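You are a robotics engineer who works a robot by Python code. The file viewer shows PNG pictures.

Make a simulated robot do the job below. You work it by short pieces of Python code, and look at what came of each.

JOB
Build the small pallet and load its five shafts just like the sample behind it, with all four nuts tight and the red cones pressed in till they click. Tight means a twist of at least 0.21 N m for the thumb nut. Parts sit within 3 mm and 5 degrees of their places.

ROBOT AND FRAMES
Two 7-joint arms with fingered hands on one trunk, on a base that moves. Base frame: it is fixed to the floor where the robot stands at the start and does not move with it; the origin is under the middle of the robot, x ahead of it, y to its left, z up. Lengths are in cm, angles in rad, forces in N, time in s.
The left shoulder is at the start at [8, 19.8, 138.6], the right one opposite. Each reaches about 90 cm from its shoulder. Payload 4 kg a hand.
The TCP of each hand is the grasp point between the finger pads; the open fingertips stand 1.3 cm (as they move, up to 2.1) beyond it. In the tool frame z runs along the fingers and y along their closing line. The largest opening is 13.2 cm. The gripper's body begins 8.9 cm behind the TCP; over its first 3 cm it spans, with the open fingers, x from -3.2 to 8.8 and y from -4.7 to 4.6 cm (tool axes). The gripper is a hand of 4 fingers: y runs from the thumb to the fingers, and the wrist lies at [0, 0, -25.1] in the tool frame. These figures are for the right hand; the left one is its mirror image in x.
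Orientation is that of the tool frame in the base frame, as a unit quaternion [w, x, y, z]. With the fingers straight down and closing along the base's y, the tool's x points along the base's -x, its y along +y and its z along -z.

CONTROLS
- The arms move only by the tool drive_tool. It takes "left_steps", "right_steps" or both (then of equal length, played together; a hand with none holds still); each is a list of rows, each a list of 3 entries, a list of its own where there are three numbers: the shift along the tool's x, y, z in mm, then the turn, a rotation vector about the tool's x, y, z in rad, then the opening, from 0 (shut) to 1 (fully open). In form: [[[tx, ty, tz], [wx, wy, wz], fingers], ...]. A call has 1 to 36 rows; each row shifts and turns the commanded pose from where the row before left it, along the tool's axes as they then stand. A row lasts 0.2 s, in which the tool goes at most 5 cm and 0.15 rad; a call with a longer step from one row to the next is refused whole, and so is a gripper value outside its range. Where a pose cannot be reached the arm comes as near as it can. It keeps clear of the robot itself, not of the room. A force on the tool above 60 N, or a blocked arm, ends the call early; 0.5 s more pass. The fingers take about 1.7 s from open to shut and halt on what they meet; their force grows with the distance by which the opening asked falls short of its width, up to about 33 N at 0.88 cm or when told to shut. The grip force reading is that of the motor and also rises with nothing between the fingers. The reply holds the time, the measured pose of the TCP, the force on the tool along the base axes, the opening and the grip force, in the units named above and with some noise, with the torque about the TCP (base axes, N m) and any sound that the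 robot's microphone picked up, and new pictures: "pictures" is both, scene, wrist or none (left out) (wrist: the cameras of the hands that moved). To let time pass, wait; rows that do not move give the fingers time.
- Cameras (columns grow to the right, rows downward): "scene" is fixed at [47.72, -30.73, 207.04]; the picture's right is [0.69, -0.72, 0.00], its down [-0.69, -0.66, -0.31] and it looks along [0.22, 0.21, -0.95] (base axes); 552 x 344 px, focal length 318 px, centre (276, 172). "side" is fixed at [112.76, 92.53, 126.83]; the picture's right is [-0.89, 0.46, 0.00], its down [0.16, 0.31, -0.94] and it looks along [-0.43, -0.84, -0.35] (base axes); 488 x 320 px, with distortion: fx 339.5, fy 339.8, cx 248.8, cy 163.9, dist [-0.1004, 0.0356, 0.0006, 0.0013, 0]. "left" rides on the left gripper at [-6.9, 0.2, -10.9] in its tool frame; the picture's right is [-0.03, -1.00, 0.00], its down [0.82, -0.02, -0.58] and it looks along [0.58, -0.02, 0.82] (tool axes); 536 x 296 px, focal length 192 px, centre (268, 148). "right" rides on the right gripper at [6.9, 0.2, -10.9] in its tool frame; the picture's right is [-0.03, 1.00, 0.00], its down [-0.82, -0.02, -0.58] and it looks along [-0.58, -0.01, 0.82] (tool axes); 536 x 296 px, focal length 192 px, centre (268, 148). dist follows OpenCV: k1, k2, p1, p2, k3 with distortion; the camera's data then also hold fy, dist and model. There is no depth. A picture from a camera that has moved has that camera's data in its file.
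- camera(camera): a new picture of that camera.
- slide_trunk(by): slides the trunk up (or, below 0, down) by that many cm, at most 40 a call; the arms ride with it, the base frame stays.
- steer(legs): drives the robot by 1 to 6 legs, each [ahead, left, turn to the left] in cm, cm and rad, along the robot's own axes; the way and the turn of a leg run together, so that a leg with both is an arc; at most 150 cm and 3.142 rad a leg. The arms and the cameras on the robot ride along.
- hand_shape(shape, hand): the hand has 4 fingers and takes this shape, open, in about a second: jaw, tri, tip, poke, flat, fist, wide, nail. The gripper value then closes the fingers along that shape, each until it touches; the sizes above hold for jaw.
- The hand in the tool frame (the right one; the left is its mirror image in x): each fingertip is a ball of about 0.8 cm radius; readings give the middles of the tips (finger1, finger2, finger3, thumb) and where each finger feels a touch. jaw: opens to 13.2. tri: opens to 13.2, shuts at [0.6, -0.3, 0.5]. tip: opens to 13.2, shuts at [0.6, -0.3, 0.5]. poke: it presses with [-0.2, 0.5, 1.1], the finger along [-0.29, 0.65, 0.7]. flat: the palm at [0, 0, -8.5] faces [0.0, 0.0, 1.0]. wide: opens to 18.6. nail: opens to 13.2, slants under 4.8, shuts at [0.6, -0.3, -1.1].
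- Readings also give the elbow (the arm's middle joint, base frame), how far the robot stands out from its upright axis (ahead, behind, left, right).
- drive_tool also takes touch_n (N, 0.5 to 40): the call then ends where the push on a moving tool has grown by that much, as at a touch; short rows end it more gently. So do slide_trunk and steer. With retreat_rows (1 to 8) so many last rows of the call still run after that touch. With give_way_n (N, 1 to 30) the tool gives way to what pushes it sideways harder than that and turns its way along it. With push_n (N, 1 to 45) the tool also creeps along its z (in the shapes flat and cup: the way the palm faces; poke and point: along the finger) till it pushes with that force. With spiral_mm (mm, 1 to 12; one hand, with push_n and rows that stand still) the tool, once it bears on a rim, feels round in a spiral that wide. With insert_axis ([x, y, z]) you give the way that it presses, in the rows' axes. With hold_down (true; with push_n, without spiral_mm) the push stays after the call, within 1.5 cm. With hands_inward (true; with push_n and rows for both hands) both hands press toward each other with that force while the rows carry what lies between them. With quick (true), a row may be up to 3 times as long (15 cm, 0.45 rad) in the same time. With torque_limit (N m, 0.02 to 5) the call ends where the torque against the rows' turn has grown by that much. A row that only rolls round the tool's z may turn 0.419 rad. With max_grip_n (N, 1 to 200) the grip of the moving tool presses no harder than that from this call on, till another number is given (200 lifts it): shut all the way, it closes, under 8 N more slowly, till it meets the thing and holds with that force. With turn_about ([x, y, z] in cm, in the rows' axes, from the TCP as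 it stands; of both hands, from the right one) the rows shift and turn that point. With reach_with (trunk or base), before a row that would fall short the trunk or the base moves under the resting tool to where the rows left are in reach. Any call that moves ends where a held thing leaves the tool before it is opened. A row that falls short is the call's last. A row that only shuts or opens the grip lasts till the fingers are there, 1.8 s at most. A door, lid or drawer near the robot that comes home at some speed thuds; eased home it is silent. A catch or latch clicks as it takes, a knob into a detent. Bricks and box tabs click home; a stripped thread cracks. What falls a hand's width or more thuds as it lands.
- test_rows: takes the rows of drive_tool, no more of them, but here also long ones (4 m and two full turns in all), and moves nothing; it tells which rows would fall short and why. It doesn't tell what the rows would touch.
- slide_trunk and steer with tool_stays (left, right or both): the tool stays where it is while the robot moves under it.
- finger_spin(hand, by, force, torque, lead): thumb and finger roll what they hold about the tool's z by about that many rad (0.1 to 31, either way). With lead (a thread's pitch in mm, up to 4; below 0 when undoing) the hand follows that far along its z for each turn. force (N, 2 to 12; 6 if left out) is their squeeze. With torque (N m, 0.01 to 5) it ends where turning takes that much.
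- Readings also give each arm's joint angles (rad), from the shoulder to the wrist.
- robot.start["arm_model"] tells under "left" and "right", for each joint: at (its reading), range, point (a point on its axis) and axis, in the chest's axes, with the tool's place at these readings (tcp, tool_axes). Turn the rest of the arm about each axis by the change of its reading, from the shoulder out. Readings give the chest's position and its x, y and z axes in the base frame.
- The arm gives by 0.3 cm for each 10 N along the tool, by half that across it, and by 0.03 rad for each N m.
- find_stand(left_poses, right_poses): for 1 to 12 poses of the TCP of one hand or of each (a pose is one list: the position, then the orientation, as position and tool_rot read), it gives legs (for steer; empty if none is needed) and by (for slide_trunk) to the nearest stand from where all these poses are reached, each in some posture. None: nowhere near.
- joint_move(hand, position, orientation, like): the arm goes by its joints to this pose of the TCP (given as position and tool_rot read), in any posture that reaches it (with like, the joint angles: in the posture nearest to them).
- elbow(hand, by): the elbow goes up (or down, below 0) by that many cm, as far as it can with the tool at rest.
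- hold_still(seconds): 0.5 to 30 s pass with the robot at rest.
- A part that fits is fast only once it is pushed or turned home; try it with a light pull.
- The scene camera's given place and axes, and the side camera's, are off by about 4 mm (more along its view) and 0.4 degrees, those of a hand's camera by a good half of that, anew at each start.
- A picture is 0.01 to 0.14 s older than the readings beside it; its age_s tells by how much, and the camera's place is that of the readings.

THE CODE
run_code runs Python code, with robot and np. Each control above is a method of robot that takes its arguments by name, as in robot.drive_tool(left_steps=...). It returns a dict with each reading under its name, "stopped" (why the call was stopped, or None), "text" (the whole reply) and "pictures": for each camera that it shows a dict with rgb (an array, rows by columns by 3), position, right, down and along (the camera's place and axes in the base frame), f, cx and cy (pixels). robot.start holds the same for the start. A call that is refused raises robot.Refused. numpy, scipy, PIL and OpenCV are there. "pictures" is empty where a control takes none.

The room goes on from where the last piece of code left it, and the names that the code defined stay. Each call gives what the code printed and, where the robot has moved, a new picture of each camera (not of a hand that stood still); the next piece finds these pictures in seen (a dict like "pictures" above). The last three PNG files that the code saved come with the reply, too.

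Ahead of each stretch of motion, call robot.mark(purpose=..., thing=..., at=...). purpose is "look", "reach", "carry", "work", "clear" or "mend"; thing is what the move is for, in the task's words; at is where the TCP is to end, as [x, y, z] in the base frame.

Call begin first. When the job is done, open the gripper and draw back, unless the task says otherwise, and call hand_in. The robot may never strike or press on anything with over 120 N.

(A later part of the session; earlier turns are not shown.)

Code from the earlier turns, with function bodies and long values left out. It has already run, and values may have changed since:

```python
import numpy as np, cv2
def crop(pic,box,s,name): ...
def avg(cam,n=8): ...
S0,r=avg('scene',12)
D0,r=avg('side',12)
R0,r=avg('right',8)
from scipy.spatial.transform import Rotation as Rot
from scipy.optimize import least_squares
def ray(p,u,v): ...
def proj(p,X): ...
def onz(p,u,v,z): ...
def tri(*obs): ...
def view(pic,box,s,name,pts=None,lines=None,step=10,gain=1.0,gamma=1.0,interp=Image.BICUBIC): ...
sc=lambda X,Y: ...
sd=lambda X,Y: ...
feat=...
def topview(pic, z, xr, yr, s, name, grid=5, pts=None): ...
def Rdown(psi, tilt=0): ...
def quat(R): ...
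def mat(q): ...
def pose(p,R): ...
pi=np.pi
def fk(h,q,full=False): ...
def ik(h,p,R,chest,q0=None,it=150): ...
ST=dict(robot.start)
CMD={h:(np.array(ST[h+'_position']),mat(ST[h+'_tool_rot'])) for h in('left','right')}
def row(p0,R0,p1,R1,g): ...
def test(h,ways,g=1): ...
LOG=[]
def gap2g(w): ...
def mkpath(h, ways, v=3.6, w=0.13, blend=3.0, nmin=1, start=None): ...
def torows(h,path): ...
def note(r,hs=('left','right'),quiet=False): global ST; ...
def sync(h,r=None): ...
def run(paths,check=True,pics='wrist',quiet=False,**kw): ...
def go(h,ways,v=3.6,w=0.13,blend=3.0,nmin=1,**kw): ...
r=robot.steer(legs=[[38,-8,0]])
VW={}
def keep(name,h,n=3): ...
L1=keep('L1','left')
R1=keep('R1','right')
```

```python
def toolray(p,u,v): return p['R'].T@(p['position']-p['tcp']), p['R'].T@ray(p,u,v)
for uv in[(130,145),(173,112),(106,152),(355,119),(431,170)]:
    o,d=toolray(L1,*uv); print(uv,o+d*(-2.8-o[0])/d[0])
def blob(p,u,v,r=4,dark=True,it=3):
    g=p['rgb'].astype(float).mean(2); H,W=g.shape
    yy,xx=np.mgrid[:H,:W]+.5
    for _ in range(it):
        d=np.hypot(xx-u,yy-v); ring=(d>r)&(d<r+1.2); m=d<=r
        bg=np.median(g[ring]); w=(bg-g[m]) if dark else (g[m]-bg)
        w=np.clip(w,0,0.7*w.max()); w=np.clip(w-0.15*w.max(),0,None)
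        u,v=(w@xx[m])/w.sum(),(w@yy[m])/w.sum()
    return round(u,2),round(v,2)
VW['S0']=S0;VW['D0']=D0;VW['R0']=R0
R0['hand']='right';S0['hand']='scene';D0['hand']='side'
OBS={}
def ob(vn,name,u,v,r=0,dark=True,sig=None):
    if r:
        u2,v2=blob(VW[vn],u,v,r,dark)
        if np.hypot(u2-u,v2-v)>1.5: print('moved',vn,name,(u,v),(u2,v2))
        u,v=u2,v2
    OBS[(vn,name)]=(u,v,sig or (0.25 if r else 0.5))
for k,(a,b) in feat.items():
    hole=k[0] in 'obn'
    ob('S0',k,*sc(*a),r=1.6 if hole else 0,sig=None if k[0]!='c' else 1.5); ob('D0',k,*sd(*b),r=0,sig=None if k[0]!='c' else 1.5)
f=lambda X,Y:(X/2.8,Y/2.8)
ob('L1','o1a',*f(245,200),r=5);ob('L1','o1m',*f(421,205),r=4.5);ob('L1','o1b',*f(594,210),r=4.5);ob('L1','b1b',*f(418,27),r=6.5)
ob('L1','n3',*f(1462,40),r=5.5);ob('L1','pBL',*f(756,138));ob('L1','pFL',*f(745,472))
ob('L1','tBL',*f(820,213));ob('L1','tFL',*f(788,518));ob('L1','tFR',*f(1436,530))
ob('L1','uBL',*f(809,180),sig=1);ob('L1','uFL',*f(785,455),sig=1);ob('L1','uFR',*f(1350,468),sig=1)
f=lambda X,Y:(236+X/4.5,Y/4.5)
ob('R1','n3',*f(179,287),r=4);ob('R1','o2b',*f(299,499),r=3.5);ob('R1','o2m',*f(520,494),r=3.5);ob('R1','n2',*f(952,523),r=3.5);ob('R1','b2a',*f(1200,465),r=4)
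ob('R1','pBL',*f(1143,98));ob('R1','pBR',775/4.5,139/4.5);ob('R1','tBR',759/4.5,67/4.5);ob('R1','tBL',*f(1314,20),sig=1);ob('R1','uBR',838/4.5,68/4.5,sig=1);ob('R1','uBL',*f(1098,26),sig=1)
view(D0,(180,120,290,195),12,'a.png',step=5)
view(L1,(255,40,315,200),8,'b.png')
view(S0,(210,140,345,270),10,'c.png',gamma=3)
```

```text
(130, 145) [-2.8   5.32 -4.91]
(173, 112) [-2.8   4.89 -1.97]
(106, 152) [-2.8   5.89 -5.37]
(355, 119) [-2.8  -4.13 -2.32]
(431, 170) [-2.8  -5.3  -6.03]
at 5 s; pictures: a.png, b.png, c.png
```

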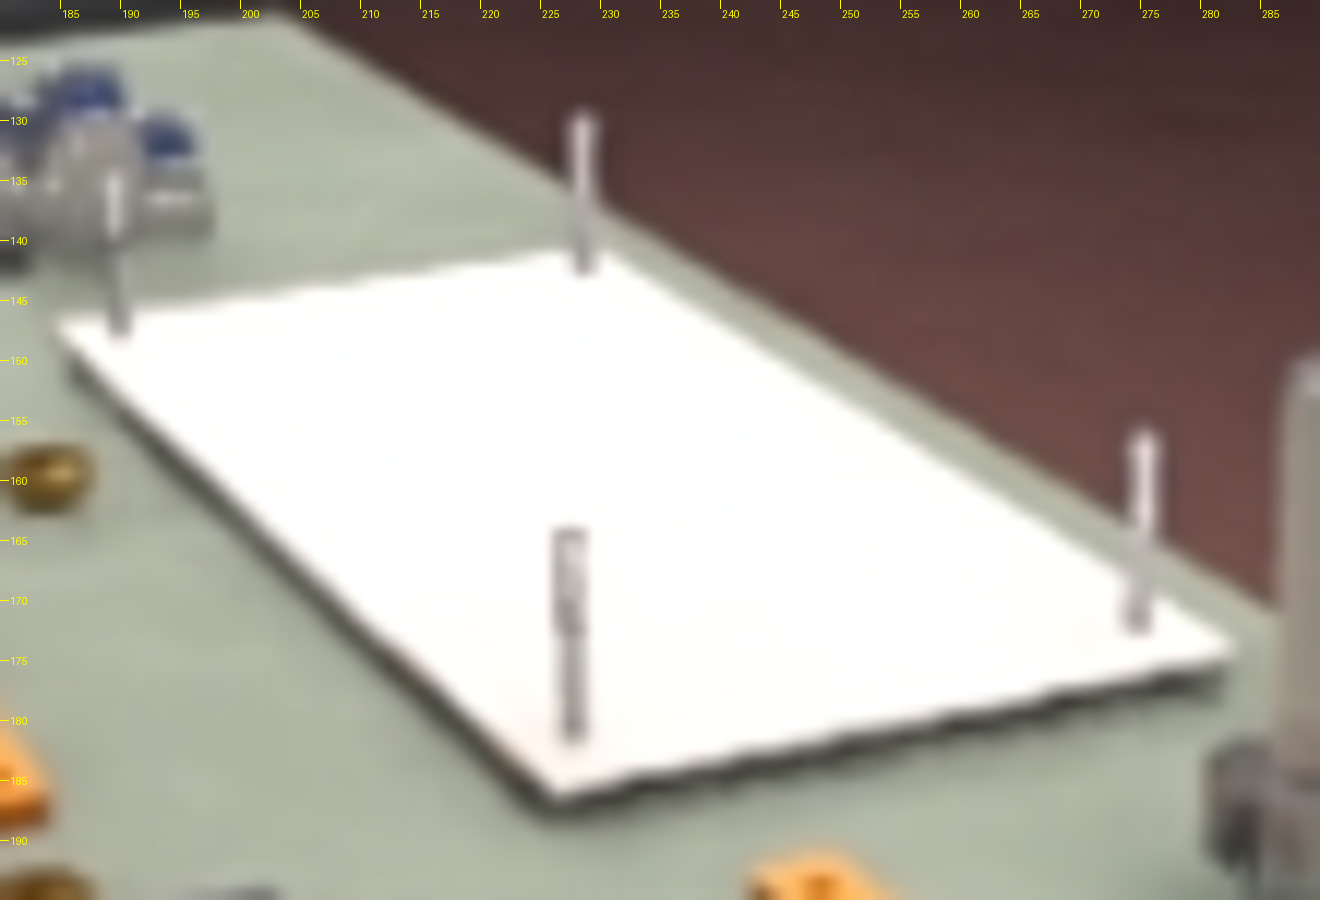

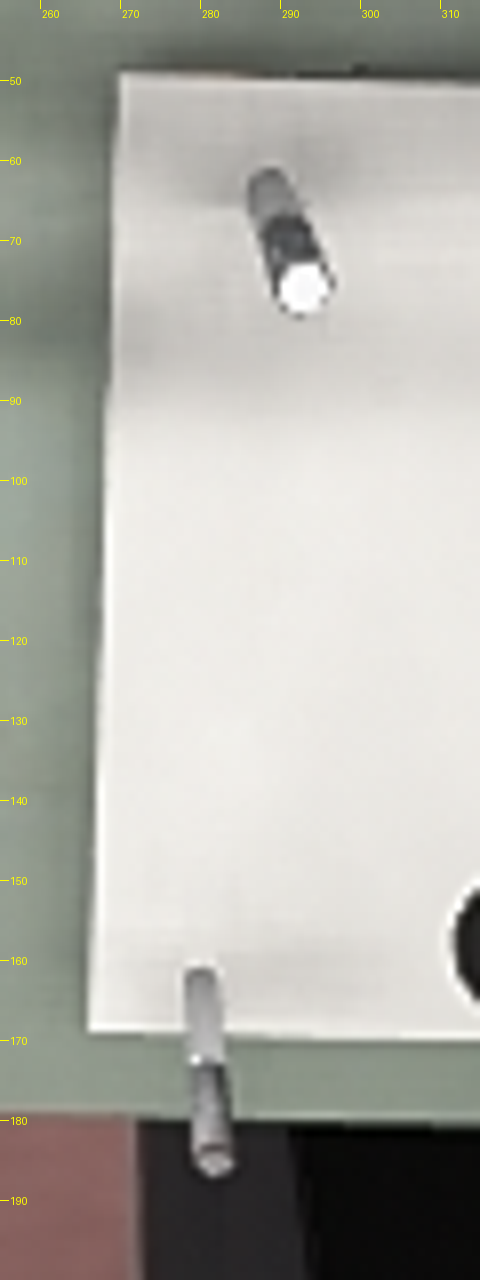

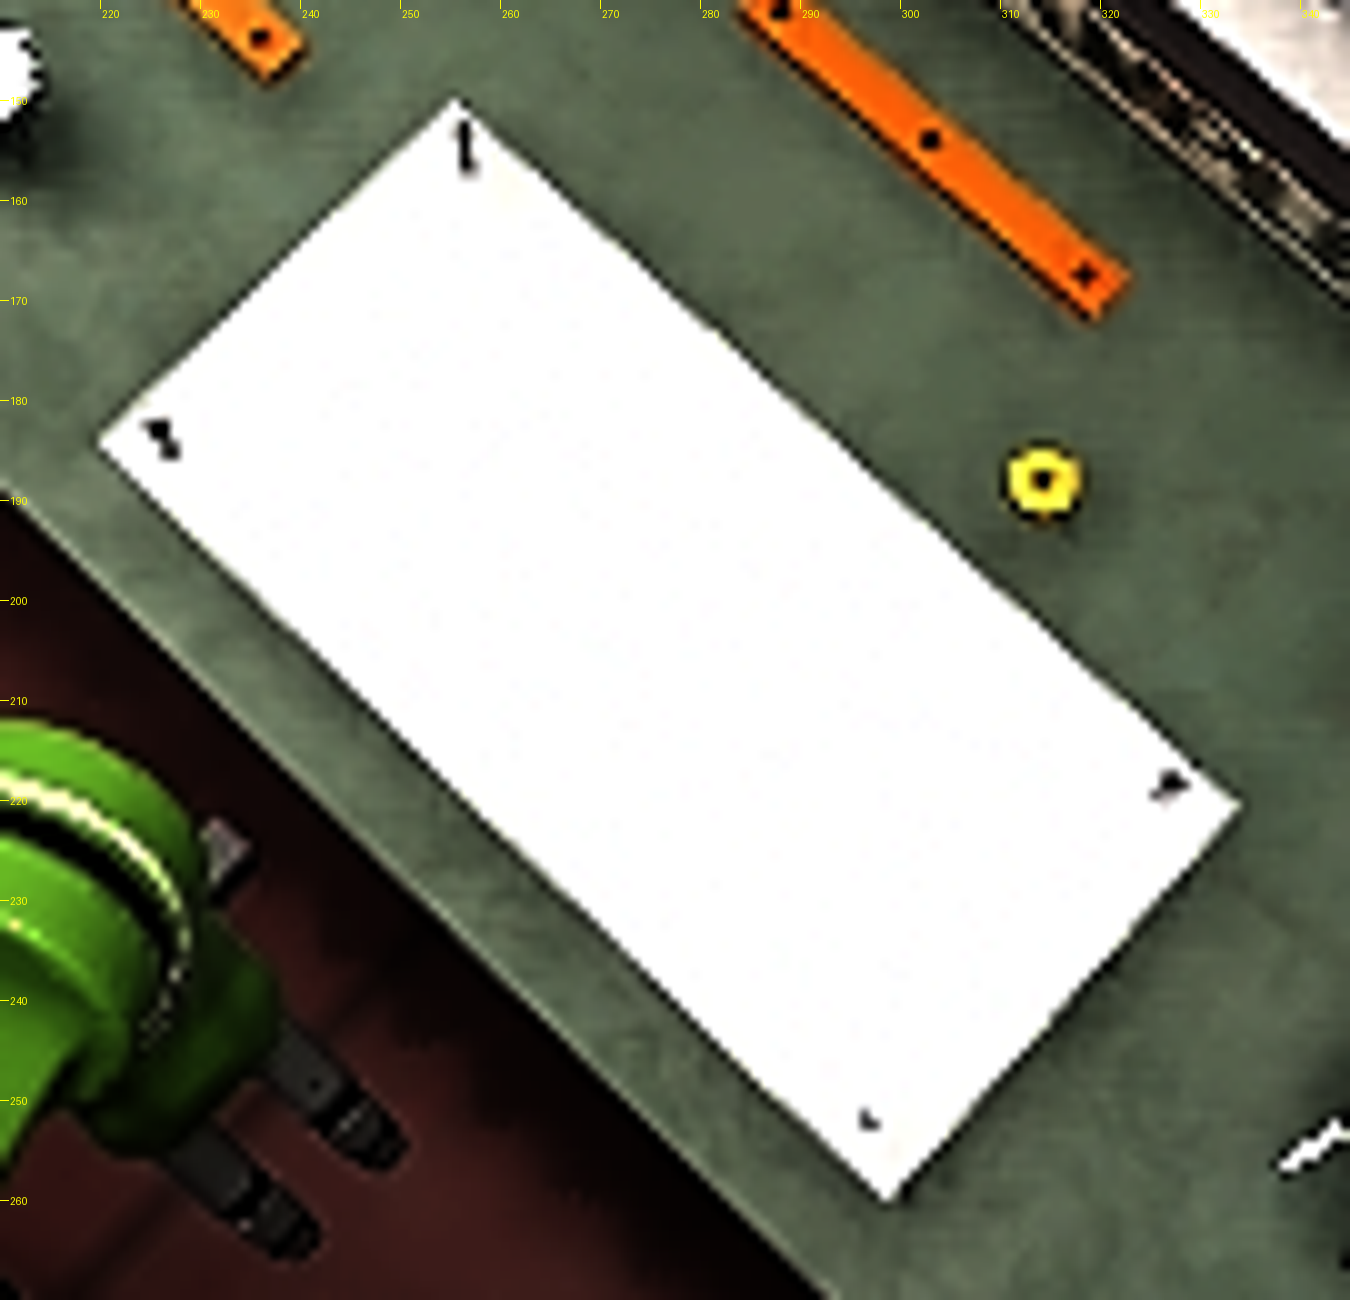

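```python
from scipy.sparse import lil_matrix
f=lambda X,Y:(180+X/12,120+Y/12)
for k,xy in dict(tBL=(570,532),uBL=(573,737),tFL=(1145,436),uFL=(1137,628),tFR=(583,117),uFR=(583,270),tBR=(114,178),uBR=(119,332),pBL=(552,795),pFL=(1235,652),pBR=(56,323)).items(): ob('D0',k,*f(*xy),sig=0.6)
del OBS[('D0','pFR')]
ob('L1','tBL',255+303/8,40+288/8,sig=.3);ob('L1','tFL',255+213/8,40+1161/8,sig=.3);ob('L1','uBL',255+269/8,40+191/8,sig=.5);ob('L1','uFL',255+200/8,40+979/8,sig=.5)
ob('L1','pBL',255+120/8,40+73/8,sig=.3);ob('L1','pFL',255+88/8,40+1031/8,sig=.3)
for k,xy in dict(pBL=(455,98),pFL=(97,441),pBR=(1242,804),pFR=(888,1204)).items(): ob('S0',k,210+xy[0]/10,140+xy[1]/10,sig=.4)
R0.update(tcp=np.array(robot.start['right_position']),R=mat(robot.start['right_tool_rot']))
f=lambda X,Y:(X/2.6,80+Y/2.6)
ob('R0','o2b',*f(685,406),r=1.8);ob('R0','o2m',*f(762,405),r=1.8);ob('R0','o2a',*f(838,403),r=1.8);ob('R0','pFR',*f(418,169),sig=.7);ob('R0','pBR',*f(487,341),sig=.7);ob('R0','pBL',*f(932,334),sig=.7)
def RC(p):
    U,_,Vt=np.linalg.svd(np.array([p['right'],p['down'],p['along']]).T); return U@Vt
rv=lambda x:Rot.from_rotvec(x).as_matrix()
lg=lambda R:Rot.from_matrix(R).as_rotvec()
def orth(M):
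    U,_,Vt=np.linalg.svd(M); return U@Vt
NOM={'left':(np.array([-6.9,.2,-10.9]),L1['R'].T@RC(L1)),'right':(np.array([6.9,.2,-10.9]),R1['R'].T@RC(R1))}
PT={}; MOUNT={h:NOM[h] for h in NOM}; FIT={}; TIPOBS=[]
def withpose(p,pos,Rc):
    q={k:p[k] for k in p}; q.update(position=pos,right=Rc[:,0],down=Rc[:,1],along=Rc[:,2]); return q
def priors(X):
    r=[]
    def has(*a): return all(k in X for k in a)
    for grp in (['pBL','pFL','pBR','pFR','uBL','uFL','uBR','uFR'],['tBL','tFL','tBR','tFR'],['o1a','o1m','o1b','o2a','o2m','o2b'],['b1a','b1b','b2a','b2b'],['n1','n2','n3','n4'],['s1','s2','s3','s4','s5'],['c1','c2']):
        g=[k for k in grp if k in X]
        for k in g[1:]: r.append((X[k][2]-X[g[0]][2])/0.01)
    for c in('BL','FL','BR','FR'): r+=list((X['t'+c][:2]-X['u'+c][:2])/0.01)
    for t in 'pt':
        r+=list((X[t+'BL']-X[t+'FL']-X[t+'BR']+X[t+'FR'])[:2]/0.01)
        r.append((X[t+'BL']-X[t+'FL'])[:2]@(X[t+'BL']-X[t+'BR'])[:2]/38/0.01)
    r+=list((sum(X['p'+c]-X['t'+c] for c in('BL','FL','BR','FR')))[:2]/0.04)
    a=X['pBL']-X['pBR'];b=X['tBL']-X['tBR']; r.append((a[0]*b[1]-a[1]*b[0])/40/0.01)
    d=np.linalg.norm(X['tBL']-X['tFL'])
    for k in('o1','o2','b1','b2'): r.append((np.linalg.norm(X[k+'a']-X[k+'b'])-d)/0.01)
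    for k in('o1','o2'): r+=list((X[k+'a']+X[k+'b']-2*X[k+'m'])[:2]/0.02)
    return r
def BA(show=True,thr=2.5):
    vs=sorted({v for v,n in OBS}); ns=sorted({n for v,n in OBS})
    for n in ns:
        if n not in PT:
            o=[(FIT.get(v,VW[v]),*OBS[(v,m)][:2]) for v,m in OBS if m==n]
            if len(o)>1: PT[n]=tri(*o)[0]
    ns=[n for n in ns if n in PT]
    byv={v:[n for (w_,n) in OBS if w_==v and n in PT] for v in vs}
    arr={v:np.array([OBS[(v,n)] for n in byv[v]]) for v in vs}
    def unpack(x):
        X={n:x[3*i:3*i+3] for i,n in enumerate(ns)}; o=3*len(ns); M={};N={};res=[]
        for h in('left','right'):
            N[h]=(NOM[h][0]+x[o:o+3],NOM[h][1]@rv(x[o+3:o+6])); M[h]=(N[h][0]+x[o+6:o+9],N[h][1]@rv(x[o+9:o+12]))
            res+=list(x[o:o+3]/.04)+list(x[o+3:o+6]/.01)+list(x[o+6:o+9]/.2)+list(x[o+9:o+12]/.004); o+=12
        C={}
        for v in vs:
            p=VW[v]; dt,dr=x[o:o+3],x[o+3:o+6]; o+=6; h=p['hand']
            if h in M:
                t=p['tcp']+dt; R=rv(dr)@p['R']
                res+=list(dt/.08)+list(dr/.002)+list((t+R@N[h][0]-p['position'])/.1)+list(lg(R@N[h][1]@RC(p).T)/.002)
                C[v]=withpose(p,t+R@M[h][0],R@M[h][1]); C[v]['tcp']=t; C[v]['R']=R
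            else:
                res+=list(dt/.45)+list(dr/.006); C[v]=withpose(p,p['position']+dt,rv(dr)@RC(p))
        for h,P3,u,v_,sg in TIPOBS:
            d=M[h][1].T@(P3-M[h][0]); res+=[(192.4*d[0]/d[2]+268-u)/sg,(192.4*d[1]/d[2]+148-v_)/sg]
        return X,M,C,res
    def fun(x):
        X,M,C,res=unpack(x)
        e=[((proj(C[v],np.array([X[n] for n in byv[v]]))-arr[v][:,:2])/arr[v][:,2:3]).ravel() for v in vs]
        e=np.concatenate(e); e=np.sign(e)*np.sqrt(2*4*(np.sqrt(1+e*e/4)-1))
        return np.r_[res,priors(X),e]
    x0=np.r_[np.concatenate([PT[n] for n in ns]),np.zeros(24+6*len(vs))]
    s=least_squares(fun,x0,x_scale='jac',max_nfev=15)
    X,M,C,res=unpack(s.x); PT.update(X); MOUNT.update(M); FIT.update(C)
    print('cost',round(2*s.cost,1),'dof',len(s.fun)-len(s.x))
    if show:
        for h in M: print(h,'mount',M[h][0],np.round(1000*lg(NOM[h][1].T@M[h][1]),1))
        for v in vs:
            if 'tcp' in VW[v]: print(v,'fit-read',C[v]['tcp']-VW[v]['tcp'],np.round(1000*lg(C[v]['R']@VW[v]['R'].T),1),'fit-cmd',(C[v]['tcp']-VW[v]['cmd'][0],np.round(1000*lg(C[v]['R']@VW[v]['cmd'][1].T),1)) if 'cmd' in VW[v] else '')
            for n in byv[v]:
                e=proj(C[v],X[n])-OBS[(v,n)][:2]
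                if np.abs(e).max()>thr*OBS[(v,n)][2]: print('  res',v,n,e)
BA()
for n in sorted(PT): print(n,PT[n])
```

```text
cost 47.7 dof 142
left mount [ -7.12   0.2  -11.02] [-2.6  2.1 -2.4]
right mount [  7.01   0.23 -10.82] [2.6 0.4 2.4]
L1 fit-read [ 0.04  0.02 -0.  ] [-0.1  0.3  0.1] fit-cmd (array([ 0.04,  0.02, -0.  ]), array([-0.1,  0.3,  0.1]))
R0 fit-read [-0.   -0.13 -0.01] [ 0.4 -0.1 -0.2] fit-cmd 
R1 fit-read [ 0.01 -0.    0.01] [0.5 0.2 0.7] fit-cmd (array([ 0.01, -0.  ,  0.01]), array([0.5, 0.2, 0.7]))
b1a [79.41 37.4  87.83]
b1b [80.33 20.87 87.83]
b2a [87.49 15.04 87.83]
b2b [104.04  14.92  87.83]
c1 [87.27 47.39 88.52]
c2 [87.6  41.79 88.52]
n1 [79.75 45.31 86.5 ]
n2 [90.15  9.03 86.5 ]
n3 [ 81.12 -20.03  86.5 ]
o1a [73.31 32.3  85.85]
o1b [73.31 15.76 85.85]
o1m [73.31 24.03 85.85]
o2a [88.83  1.04 85.85]
o2b [ 88.83 -15.51  85.85]
o2m [88.83 -7.23 85.85]
pBL [76.74  8.07 86.08]
pBR [ 76.68 -33.89  86.08]
pFL [56.83  8.1  86.08]
pFR [ 56.77 -33.86  86.08]
s1 [68.29 44.16 98.73]
s2 [63.48 21.72 98.73]
s3 [96.69 41.85 98.73]
s4 [101.56  25.1   98.73]
s5 [ 86.15 -36.92  98.73]
tBL [75.05  5.64 91.6 ]
tBR [ 75.   -31.45  91.6 ]
tFL [58.5   5.66 91.6 ]
tFR [ 58.45 -31.43  91.6 ]
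uBL [75.05  5.64 86.08]
uBR [ 75.   -31.45  86.08]
uFL [58.5   5.66 86.08]
uFR [ 58.45 -31.43  86.08]
at 5 s; pictures: none, as the robot has not moved
```

```python
s,d_,r1=FIT['S0'],FIT['D0'],FIT['R1']
print('ped FL top',tri((s,283.7,109.4),(d_,162.4,177.2),(r1,466,163.3)))
print('ped FR top',tri((s,275+888/9,65+1080/9),(r1,810/4.5,762/4.5)))
print('ped FR bot',tri((s,275+835/9,65+1125/9),(r1,875/4.5,647/4.5)))
print('smp nut FL',tri((s,275+205/9,65+336/9),(r1,236+1031/4.5,961/4.5)))
print('smp nut FR',tri((s,275+897/9,65+905/9),(r1,892/4.5,982/4.5)))
print('smp cone R tip',tri((s,275+1020/9,65+768/9),(r1,938/4.5,1138/4.5)))
print('smp plate FR',tri((s,275+880/9,65+1018/9),(r1,858/4.5,815/4.5)))
print('hub5',tri((s,275+805/9,65+805/9),(r1,1069/4.5,1000/4.5)),'hub4',tri((s,275+682/9,65+698/9),(r1,1274/4.5,995/4.5)),'hub3',tri((s,275+560/9,65+594/9),(r1,236+416/4.5,990/4.5)))
print('n4',onz(s,275+1044/9,65+1007/9,86.5))
topview(s,90,(60,110),(-70,-30),24,'a.png')
topview(FIT['L1'],87.83,(68,84),(10,42),40,'b.png',grid=1)
topview(s,87.83,(72,110),(5,52),26,'c.png',pts=[PT[k] for k in('b1a','b1b','b2a','b2b')])
```

```text
ped FL top (array([95.4 ,  9.82, 92.75]), [array([0.2, 0.1]), array([0.4, 0.3]), array([0.4, 0.8])])
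ped FR top (array([ 95.51, -35.85,  92.48]), [array([ 0., -0.]), array([-0., -0.])])
ped FR bot (array([ 95.36, -35.74,  85.2 ]), [array([ 0., -0.]), array([-0., -0.])])
smp nut FL (array([98.43,  5.61, 99.61]), [array([ 0., -0.]), array([ 0.1, -0.1])])
smp nut FR (array([ 98.38, -31.38,  99.69]), [array([0. , 0.1]), array([0.2, 0.1])])
smp cone R tip (array([105.89, -31.3 , 100.68]), [array([-0.1, -0.1]), array([-0.3, -0.1])])
smp plate FR (array([ 96.73, -33.92,  93.99]), [array([0., 0.]), array([0., 0.])])
hub5 (array([ 99.16, -26.02,  99.85]), [array([-0.1, -0.2]), array([-0.5, -0.2])]) hub4 (array([ 99.45, -19.52,  99.63]), [array([-0.1, -0. ]), array([-0.2, -0. ])]) hub3 (array([ 99.69, -12.95,  99.41]), [array([0., 0.]), array([ 0., -0.])])
n4 [105.36 -39.03  86.5 ]
at 5 s; pictures: a.png, b.png, c.png
```

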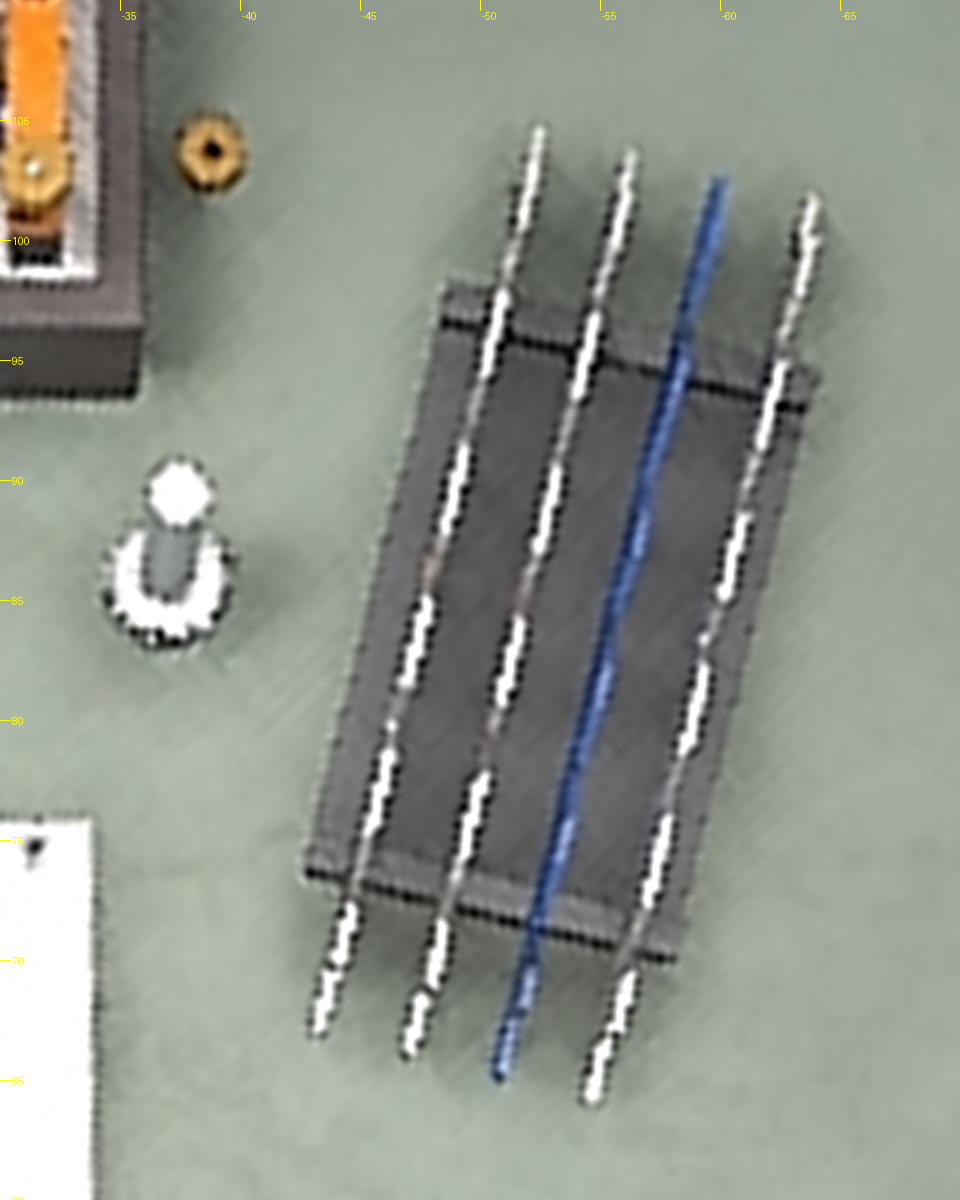

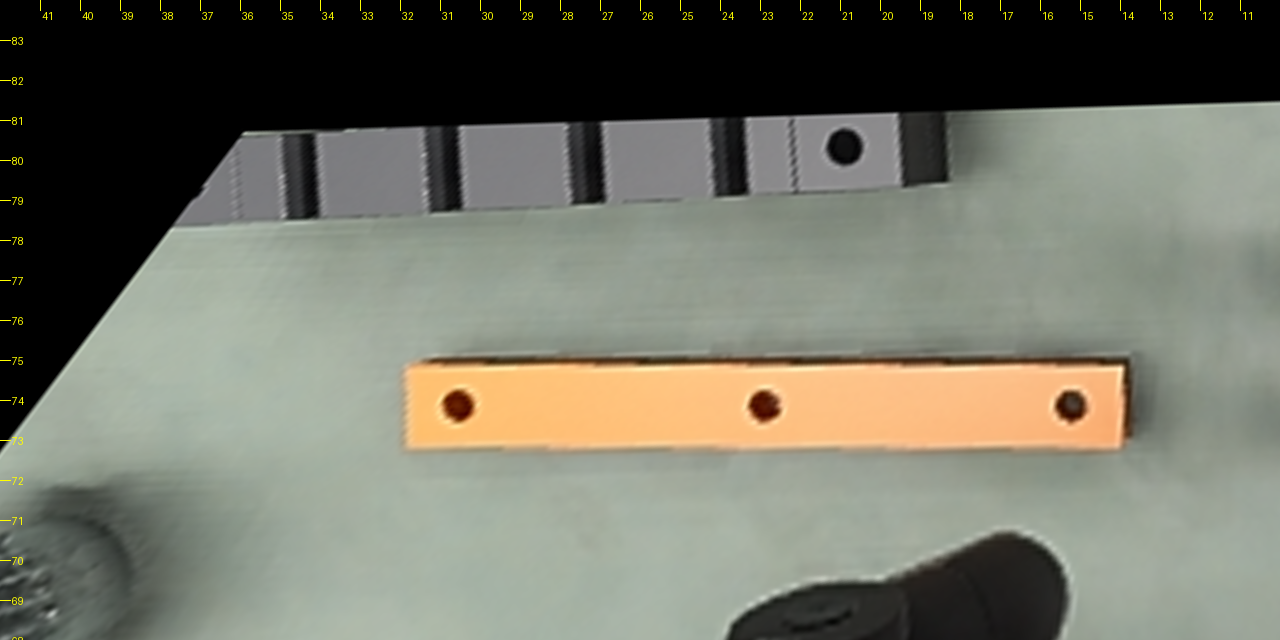

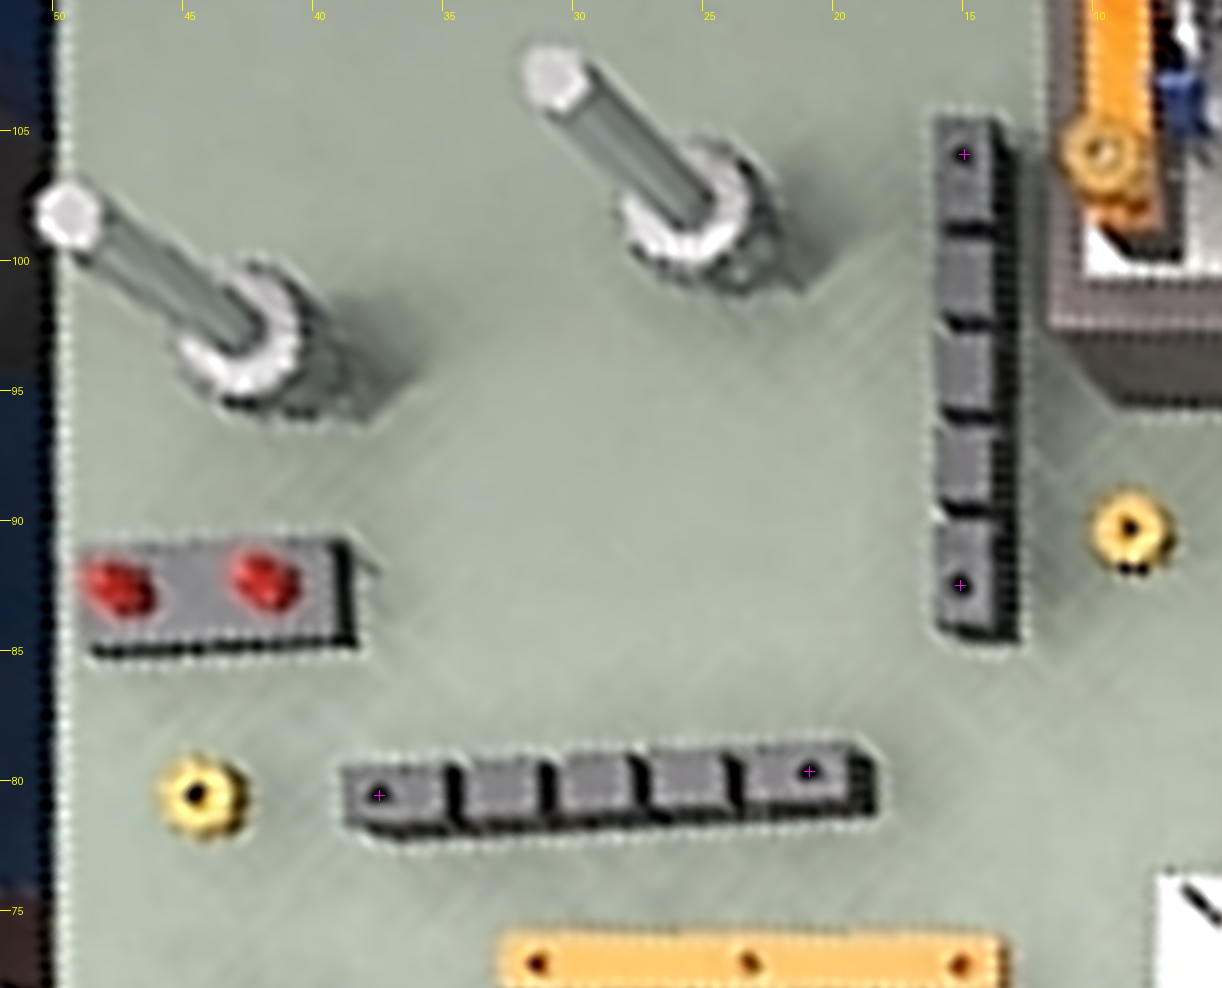

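```python
def barpose(k,off,z,flip=False):
    a,b=PT[k+'a'],PT[k+'b']
    if flip: a,b=b,a
    d=(a-b)[:2]; d/=np.linalg.norm(d); c=(a+b)[:2]/2+off*d
    return np.r_[c,z],np.arctan2(d[1],d[0])
p1,psi1=barpose('b1',1.8,93.5); print(p1,psi1)
robot.mark(purpose='reach',thing='slotted bar',at=[float(p1[0]),float(p1[1]),87.4])
pl=mkpath('left',[((p1[0],p1[1]-2,98),Rdown(psi1),gap2g(4.6)),(p1,Rdown(psi1),gap2g(4.6))])
pr=mkpath('right',[((80,-45,104.5),Rdown(-0.15),gap2g(6)),((70,-62,102),Rdown(-0.235),gap2g(3.0))])
r=run({'left':pl,'right':pr})
L2=keep('L2','left');R2=keep('R2','right')
print(ST['left_fingertips'],ST['right_fingertips'])
view(L2,(0,0,536,296),2.7,'a.png',step=20,pts=[PT[k] for k in PT])
view(R2,(0,0,536,296),2.7,'b.png',step=20,pts=[PT[k] for k in PT])
```

```text
[79.77 30.93 93.5 ] 1.6262565996508793
left hand would fall short: row 6, 7, 8, 9, 10, 11, 12 (row 6: the arm would meet the robot's body; short by 1.5 cm and 0.105 rad; another posture of the arm reaches the last pose; with reach_with the robot looks for a place from which the rows are in reach)
left fingertips at the last pose, as now bent (base frame): [[75.4, 32.5, 93.0], [75.6, 28.9, 93.0], [84.0, 29.4, 93.0], [83.9, 33.0, 93.0]]
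right fingertips at the last pose, as now bent (base frame): [[69.9, -54.4, 101.6], [73.4, -55.2, 101.6], [69.9, -69.6, 101.6], [66.4, -68.8, 101.6]]
Traceback (most recent call last):
  File "code15", line 11, in <module>
    r=run({'left':pl,'right':pr})
  File "code8", line 55, in run
    if 'fall short' in t: print(t); raise Exception('unreachable')
                                    ^^^^^^^^^^^^^^^^^^^^^^^^^^^^^^
Exception: unreachable
at 5 s; pictures: scene, side
```

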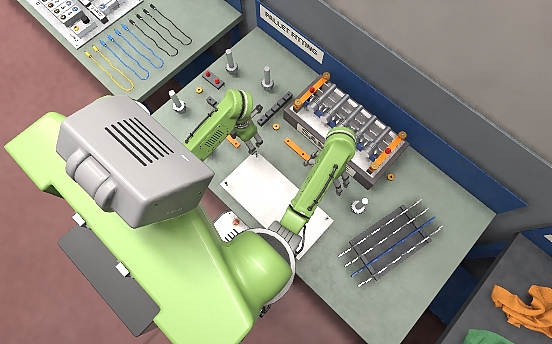

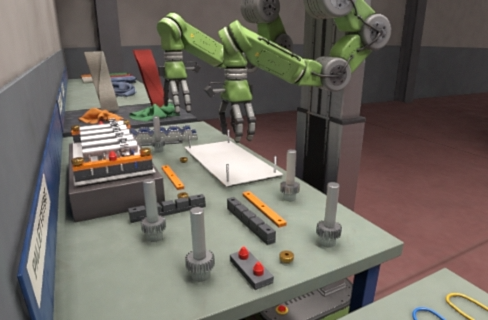

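```python
def tpath(paths):
    n=max(len(p) for p in paths.values())
    args={h+'_steps':torows(h,p+[p[-1]]*(n-len(p))) for h,p in paths.items()}
    t=robot.test_rows(**args)['text']; return '\n'.join(l for l in t.split('\n') if 'fingertips' not in l)
CH=np.array([38.2,-8.03,138.53])
def ikpath(h,path,q=None):
    q=np.array(ST[h+'_joint angles']) if q is None else q; out=[]
    for p,R,g in path:
        q,e,pts=ik(h,p,R,CH,q); out.append((q,e,pts))
    return out
print('L',tpath({'left':pl})); print('R',tpath({'right':pr}))
for (p,R,g),(q,e,pts) in zip(pl,ikpath('left',pl)): print(p,q,round(e,4),pts[2],pts[3])
for ps in (0,0.8,1.626,pi):
    print(ps,tpath({'left':mkpath('left',[((79.8,20,96),Rdown(ps/2)),(p1,Rdown(ps))])}))
print(tpath({'left':mkpath('left',[((79.8,9,94),Rdown(.8)),((79.8,15,94),Rdown(1.62))])}))
```

```text
L left hand would fall short: row 6, 7, 8, 9, 10, 11, 12 (row 6: the arm would meet the robot's body; short by 1.5 cm and 0.105 rad; another posture of the arm reaches the last pose; with reach_with the robot looks for a place from which the rows are in reach)
R every row is in reach
[ 73.57   8.71 101.64] [-0.11 -0.98  1.58  1.4   2.01  2.68 -2.55] 0.0 [ 32.23  13.22 129.13] [ 44.62  11.87 117.3 ]
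[ 74.    10.09 101.39] [-0.06 -0.95  1.55  1.4   2.01  2.69 -2.5 ] 0.0 [ 32.44  12.5  128.74] [ 44.93  11.77 116.98]
[ 74.48  11.66 101.1 ] [-0.   -0.91  1.53  1.39  2.    2.69 -2.44] 0.0 [ 32.77  11.73 128.27] [ 45.39  11.71 116.61]
[ 74.97  13.28 100.81] [ 0.05 -0.87  1.5   1.38  1.99  2.7  -2.38] 0.0 [ 33.22  11.01 127.74] [ 45.95  11.7  116.23]
[ 75.47  14.9  100.52] [ 0.11 -0.83  1.47  1.37  1.99  2.71 -2.31] 0.0 [ 33.76  10.38 127.18] [ 46.6   11.77 115.85]
[ 75.95  16.47 100.24] [ 0.16 -0.78  1.43  1.36  1.98  2.72 -2.24] 0.0 [ 34.38   9.85 126.62] [ 47.29  11.9  115.48]
[76.45 18.09 99.95] [ 0.21 -0.73  1.4   1.35  1.97  2.72 -2.17] 0.0 [ 35.1    9.41 126.03] [ 48.07  12.13 115.1 ]
[76.94 19.71 99.66] [ 0.25 -0.68  1.36  1.34  1.96  2.73 -2.1 ] 0.0 [ 35.89   9.08 125.44] [ 48.89  12.44 114.73]
[77.44 21.32 99.37] [ 0.3  -0.62  1.32  1.32  1.96  2.74 -2.02] 0.0 [ 36.75   8.86 124.86] [ 49.75  12.84 114.36]
[77.93 22.94 99.08] [ 0.34 -0.56  1.27  1.31  1.95  2.75 -1.94] 0.0 [ 37.67   8.76 124.3 ] [ 50.64  13.32 114.  ]
[78.41 24.52 98.79] [ 0.38 -0.5   1.23  1.3   1.95  2.75 -1.86] 0.0 [ 38.61   8.76 123.79] [ 51.52  13.86 113.66]
[78.91 26.13 98.5 ] [ 0.41 -0.43  1.17  1.29  1.94  2.75 -1.78] 0.0 [ 39.62   8.88 123.3 ] [ 52.43  14.5  113.33]
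[79.4  27.75 98.2 ] [ 0.45 -0.36  1.11  1.28  1.94  2.76 -1.68] 0.0 [ 40.66   9.11 122.86] [ 53.34  15.2  113.01]
[79.71 29.27 96.89] [ 0.48 -0.29  1.    1.3   1.98  2.71 -1.6 ] 0.0 [ 41.78   9.48 122.46] [ 53.94  15.81 112.11]
[79.77 30.52 94.44] [ 0.51 -0.22  0.85  1.34  2.07  2.61 -1.53] 0.0 [ 42.84   9.92 122.17] [ 54.07  16.17 110.76]
[79.77 30.93 93.5 ] [ 0.52 -0.2   0.81  1.35  2.1   2.57 -1.5 ] 0.0 [ 43.16  10.06 122.09] [ 54.07  16.27 110.36]
0 every row is in reach
0.8 every row is in reach
1.626 every row is in reach
3.141592653589793 every row is in reach
every row is in reach
at 5 s; pictures: scene, side
```

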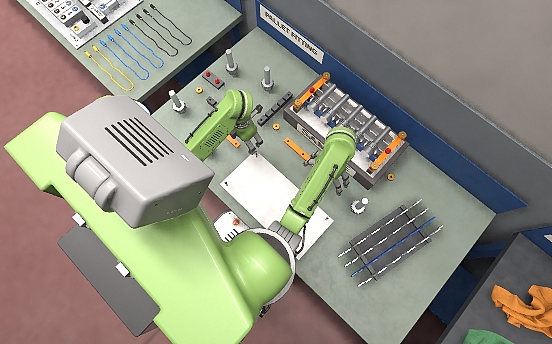

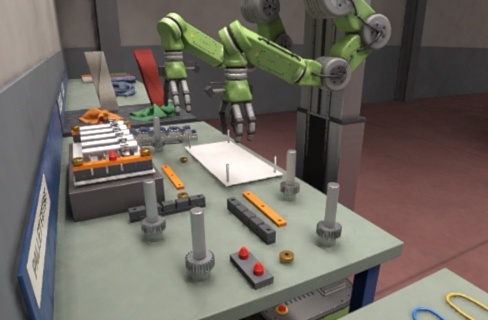

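```python
robot.mark(purpose='reach',thing='slotted bar',at=[float(p1[0]),float(p1[1]),87.4])
pl=mkpath('left',[((79.8,19,96),Rdown(psi1/2),gap2g(5.5)),(p1,Rdown(psi1),gap2g(4.6))])
r=run({'left':pl,'right':pr})
L2=keep('L2','left');R2=keep('R2','right')
print(ST['left_fingertips'],ST['right_fingertips'],ST['left_joint angles'],ST['right_joint angles'],ST['chest position'])
def cal(p):
    h=p['hand']; return withpose(p,p['tcp']+p['R']@MOUNT[h][0],p['R']@MOUNT[h][1])
def vis(p,X): return (np.array(X)-p['position'])@p['along']>2
view(cal(L2),(0,0,536,296),2.7,'a.png',step=20,pts=[PT[k] for k in PT if vis(L2,PT[k])])
view(cal(R2),(0,0,536,296),2.7,'b.png',step=20,pts=[PT[k] for k in PT if vis(R2,PT[k])])
```

```text
left t 9.3 p [79.58 30.88 93.55] dcmd [-0.19 -0.05  0.05] drot(mrad) [-1. -1. -5.] F [0.0, 0.2, 0.6] T [0.01, -0.01, -0.02] gap 4.63 grip 0.0
right t 9.3 p [ 69.98 -62.11 102.06] dcmd [-0.02 -0.11  0.06] drot(mrad) [-0. -2.  0.] F [0.7, 1.1, -0.6] T [-0.01, 0.01, -0.02] gap 3.05 grip 0.0
{"left joints allow a turn about the tool's z of": [1.745, -4.712], "right joints allow a turn about the tool's z of": [3.316, -2.967]}
L2 cam in tool [ -6.97   0.16 -10.83] [[-0.0258, -0.9996, 0.0003], [0.8161, -0.0212, -0.5775], [0.5773, -0.0147, 0.8164]]
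R2 cam in tool [  6.95   0.28 -10.95] [[-0.0262, 0.9997, -0.0], [-0.8165, -0.0214, -0.5771], [-0.5769, -0.015, 0.8166]]
[[-1.83, 3.07, 0.47], [1.75, 2.99, 0.52], [1.84, -3.14, 0.46], [-1.77, -3.18, 0.59]] [[1.8, 2.28, 0.51], [-1.79, 2.32, 0.53], [-1.75, -2.23, 0.47], [1.76, -2.22, 0.51]] [0.522, -0.293, 0.986, 1.227, 2.176, 2.48, -1.438] [0.969, -0.283, 1.426, 0.833, 2.082, 2.597, -0.223] [38.31, -7.98, 138.39]
at 9 s; pictures: scene, right, left, side, a.png, b.png
```

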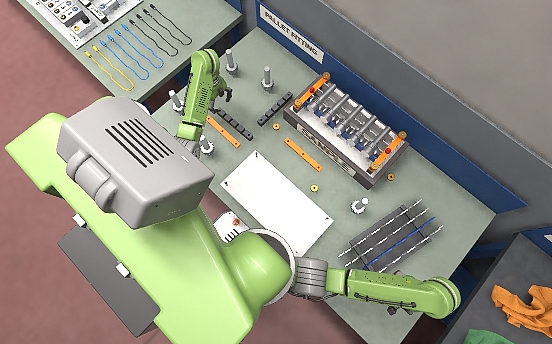

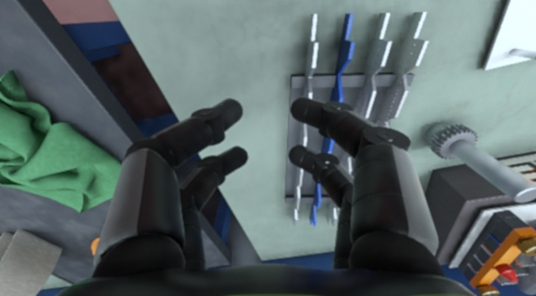

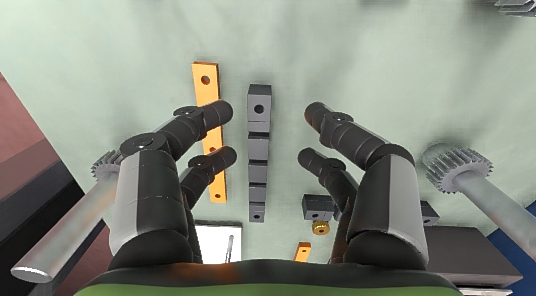

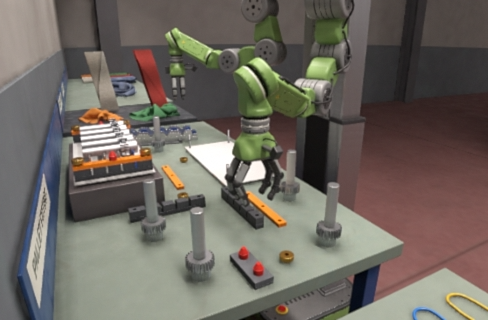

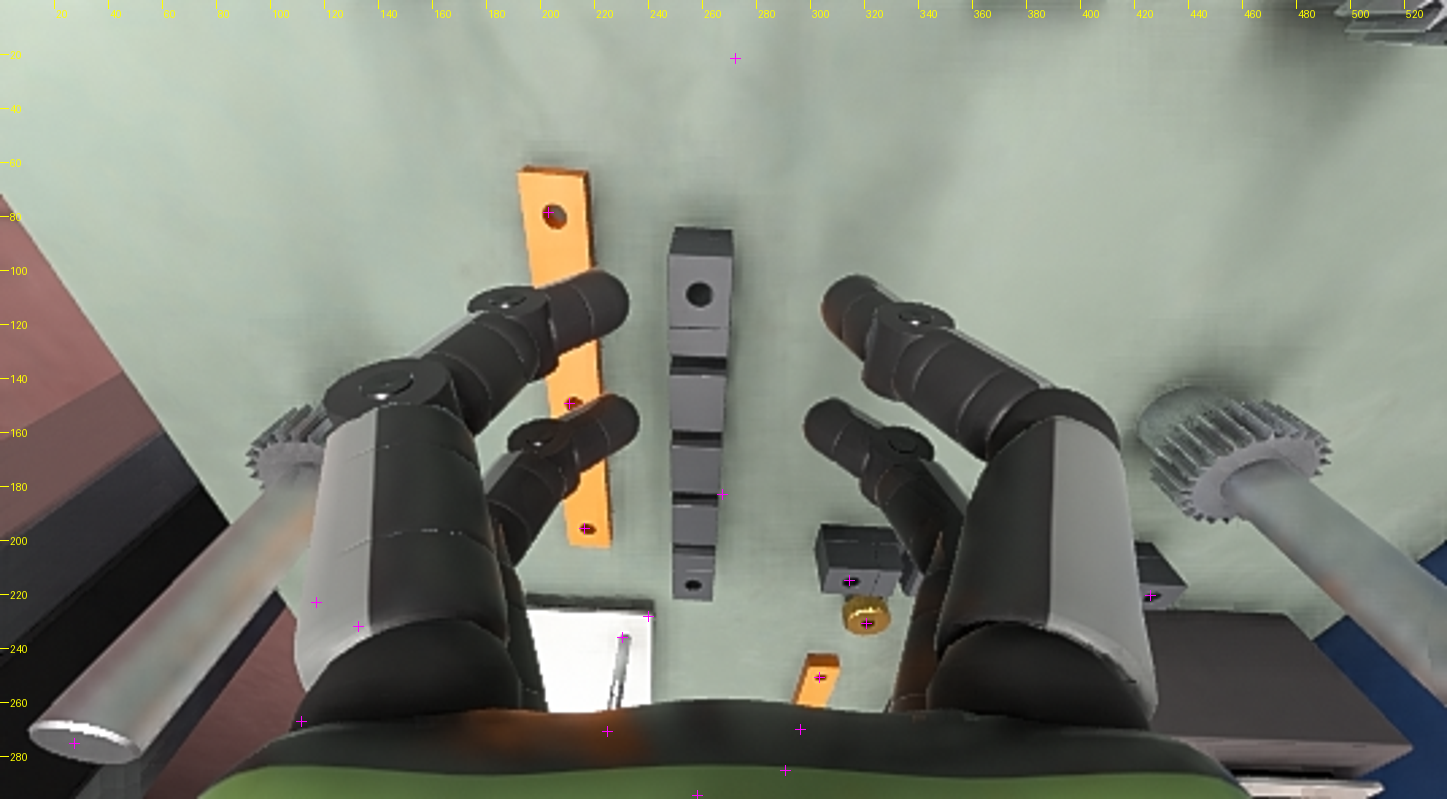

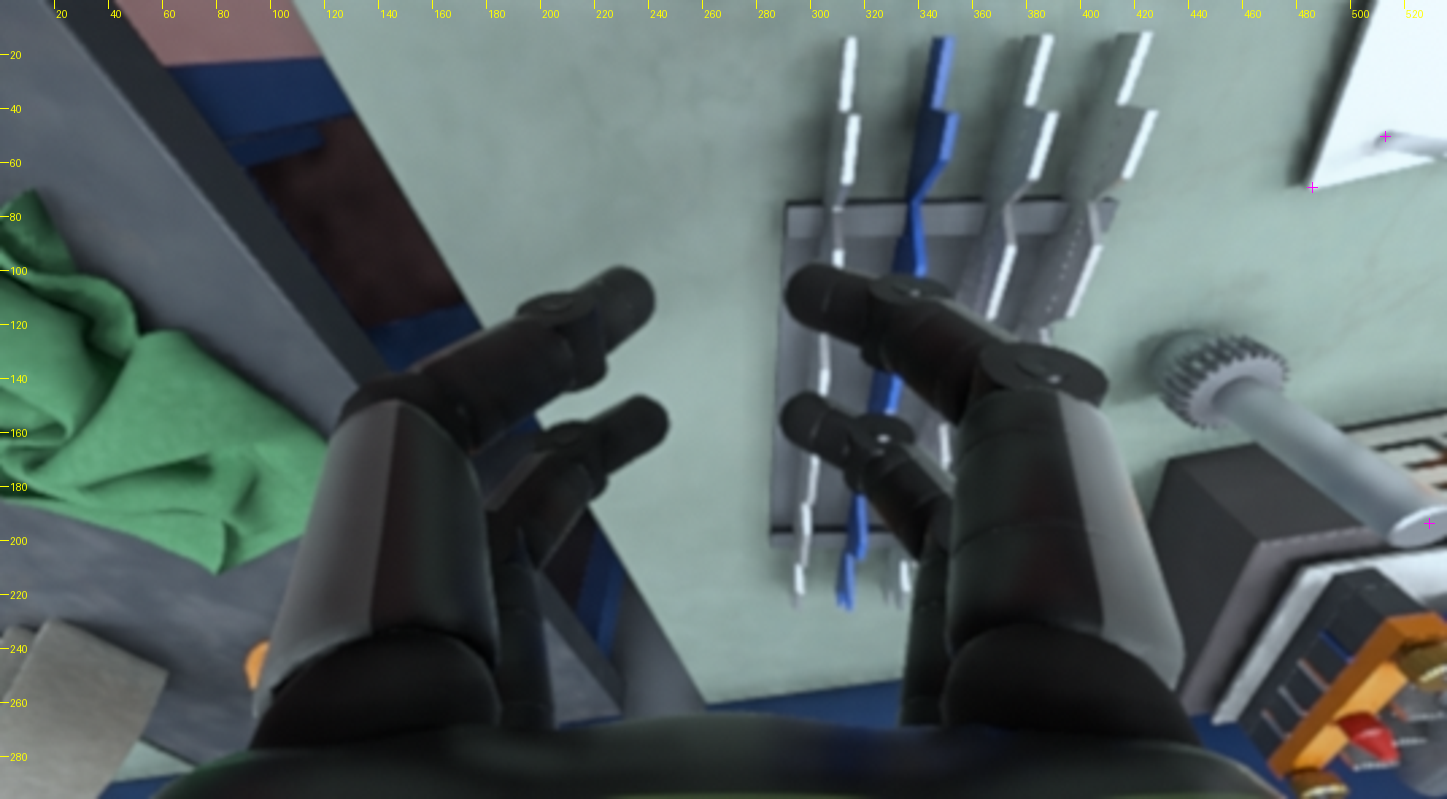

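```python
print(LOG[-1]['text'])
S2,_=avg('scene',2);D2,_=avg('side',2)
def calfix(p,ref): return withpose(p,FIT[ref]['position'],RC(FIT[ref]))
view(calfix(S2,'S0'),(150,30,460,310),4,'a.png',pts=[PT[k] for k in PT],step=20)
view(calfix(D2,'D0'),(50,100,370,310),4,'b.png',pts=[PT[k] for k in PT],step=20)
c=cal(L2)
for uv in[(699/2.7,294/2.7),(693/2.7,585/2.7)]:
    print(onz(c,*blob(L2,*uv,r=6 if uv[1]<150 else 3.5),87.83))
```

```text
clock: 9.3
left_position: [79.58, 30.88, 93.55]
left_tool_rot: [0.0, 0.725, -0.689, 0.001]
left_ft_force: [0.0, 0.2, 0.6]
left_torque: [0.01, -0.01, -0.02]
left_finger_gap: 4.63
left_grip_force: 0.0
left_shape: jaw
left_fingertips: [[-1.83, 3.07, 0.47], [1.75, 2.99, 0.52], [1.84, -3.14, 0.46], [-1.77, -3.18, 0.59]]
left_joint angles: [0.522, -0.293, 0.986, 1.227, 2.176, 2.48, -1.438]
left_elbow: [53.27, 15.98, 111.84]
right_position: [69.98, -62.11, 102.06]
right_tool_rot: [0.001, 0.117, 0.993, 0.0]
right_ft_force: [0.7, 1.1, -0.6]
right_torque: [-0.01, 0.01, -0.02]
right_finger_gap: 3.05
right_grip_force: 0.0
right_shape: jaw
right_fingertips: [[1.8, 2.28, 0.51], [-1.79, 2.32, 0.53], [-1.75, -2.23, 0.47], [1.76, -2.22, 0.51]]
right_joint angles: [0.969, -0.283, 1.426, 0.833, 2.082, 2.597, -0.223]
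right_elbow: [52.57, -37.91, 118.51]
left joints allow a turn about the tool's z of: [1.745, -4.712]
right joints allow a turn about the tool's z of: [3.316, -2.967]
trunk travel left (down, up): [-79.5, 4.5]
robot x, y, heading: [38.14, -8.04, 0.004]
stands out: [48.4, 27.5, 48.4, 60.7]
chest position: [38.31, -7.98, 138.39]
chest axes: [[1.0, 0.0008, -0.0014], [-0.0008, 1.0, 0.0003], [0.0014, -0.0003, 1.0]]
[78.8  30.51 87.83]
[79.32 14.   87.83]
at 9 s; pictures: a.png, b.png
```

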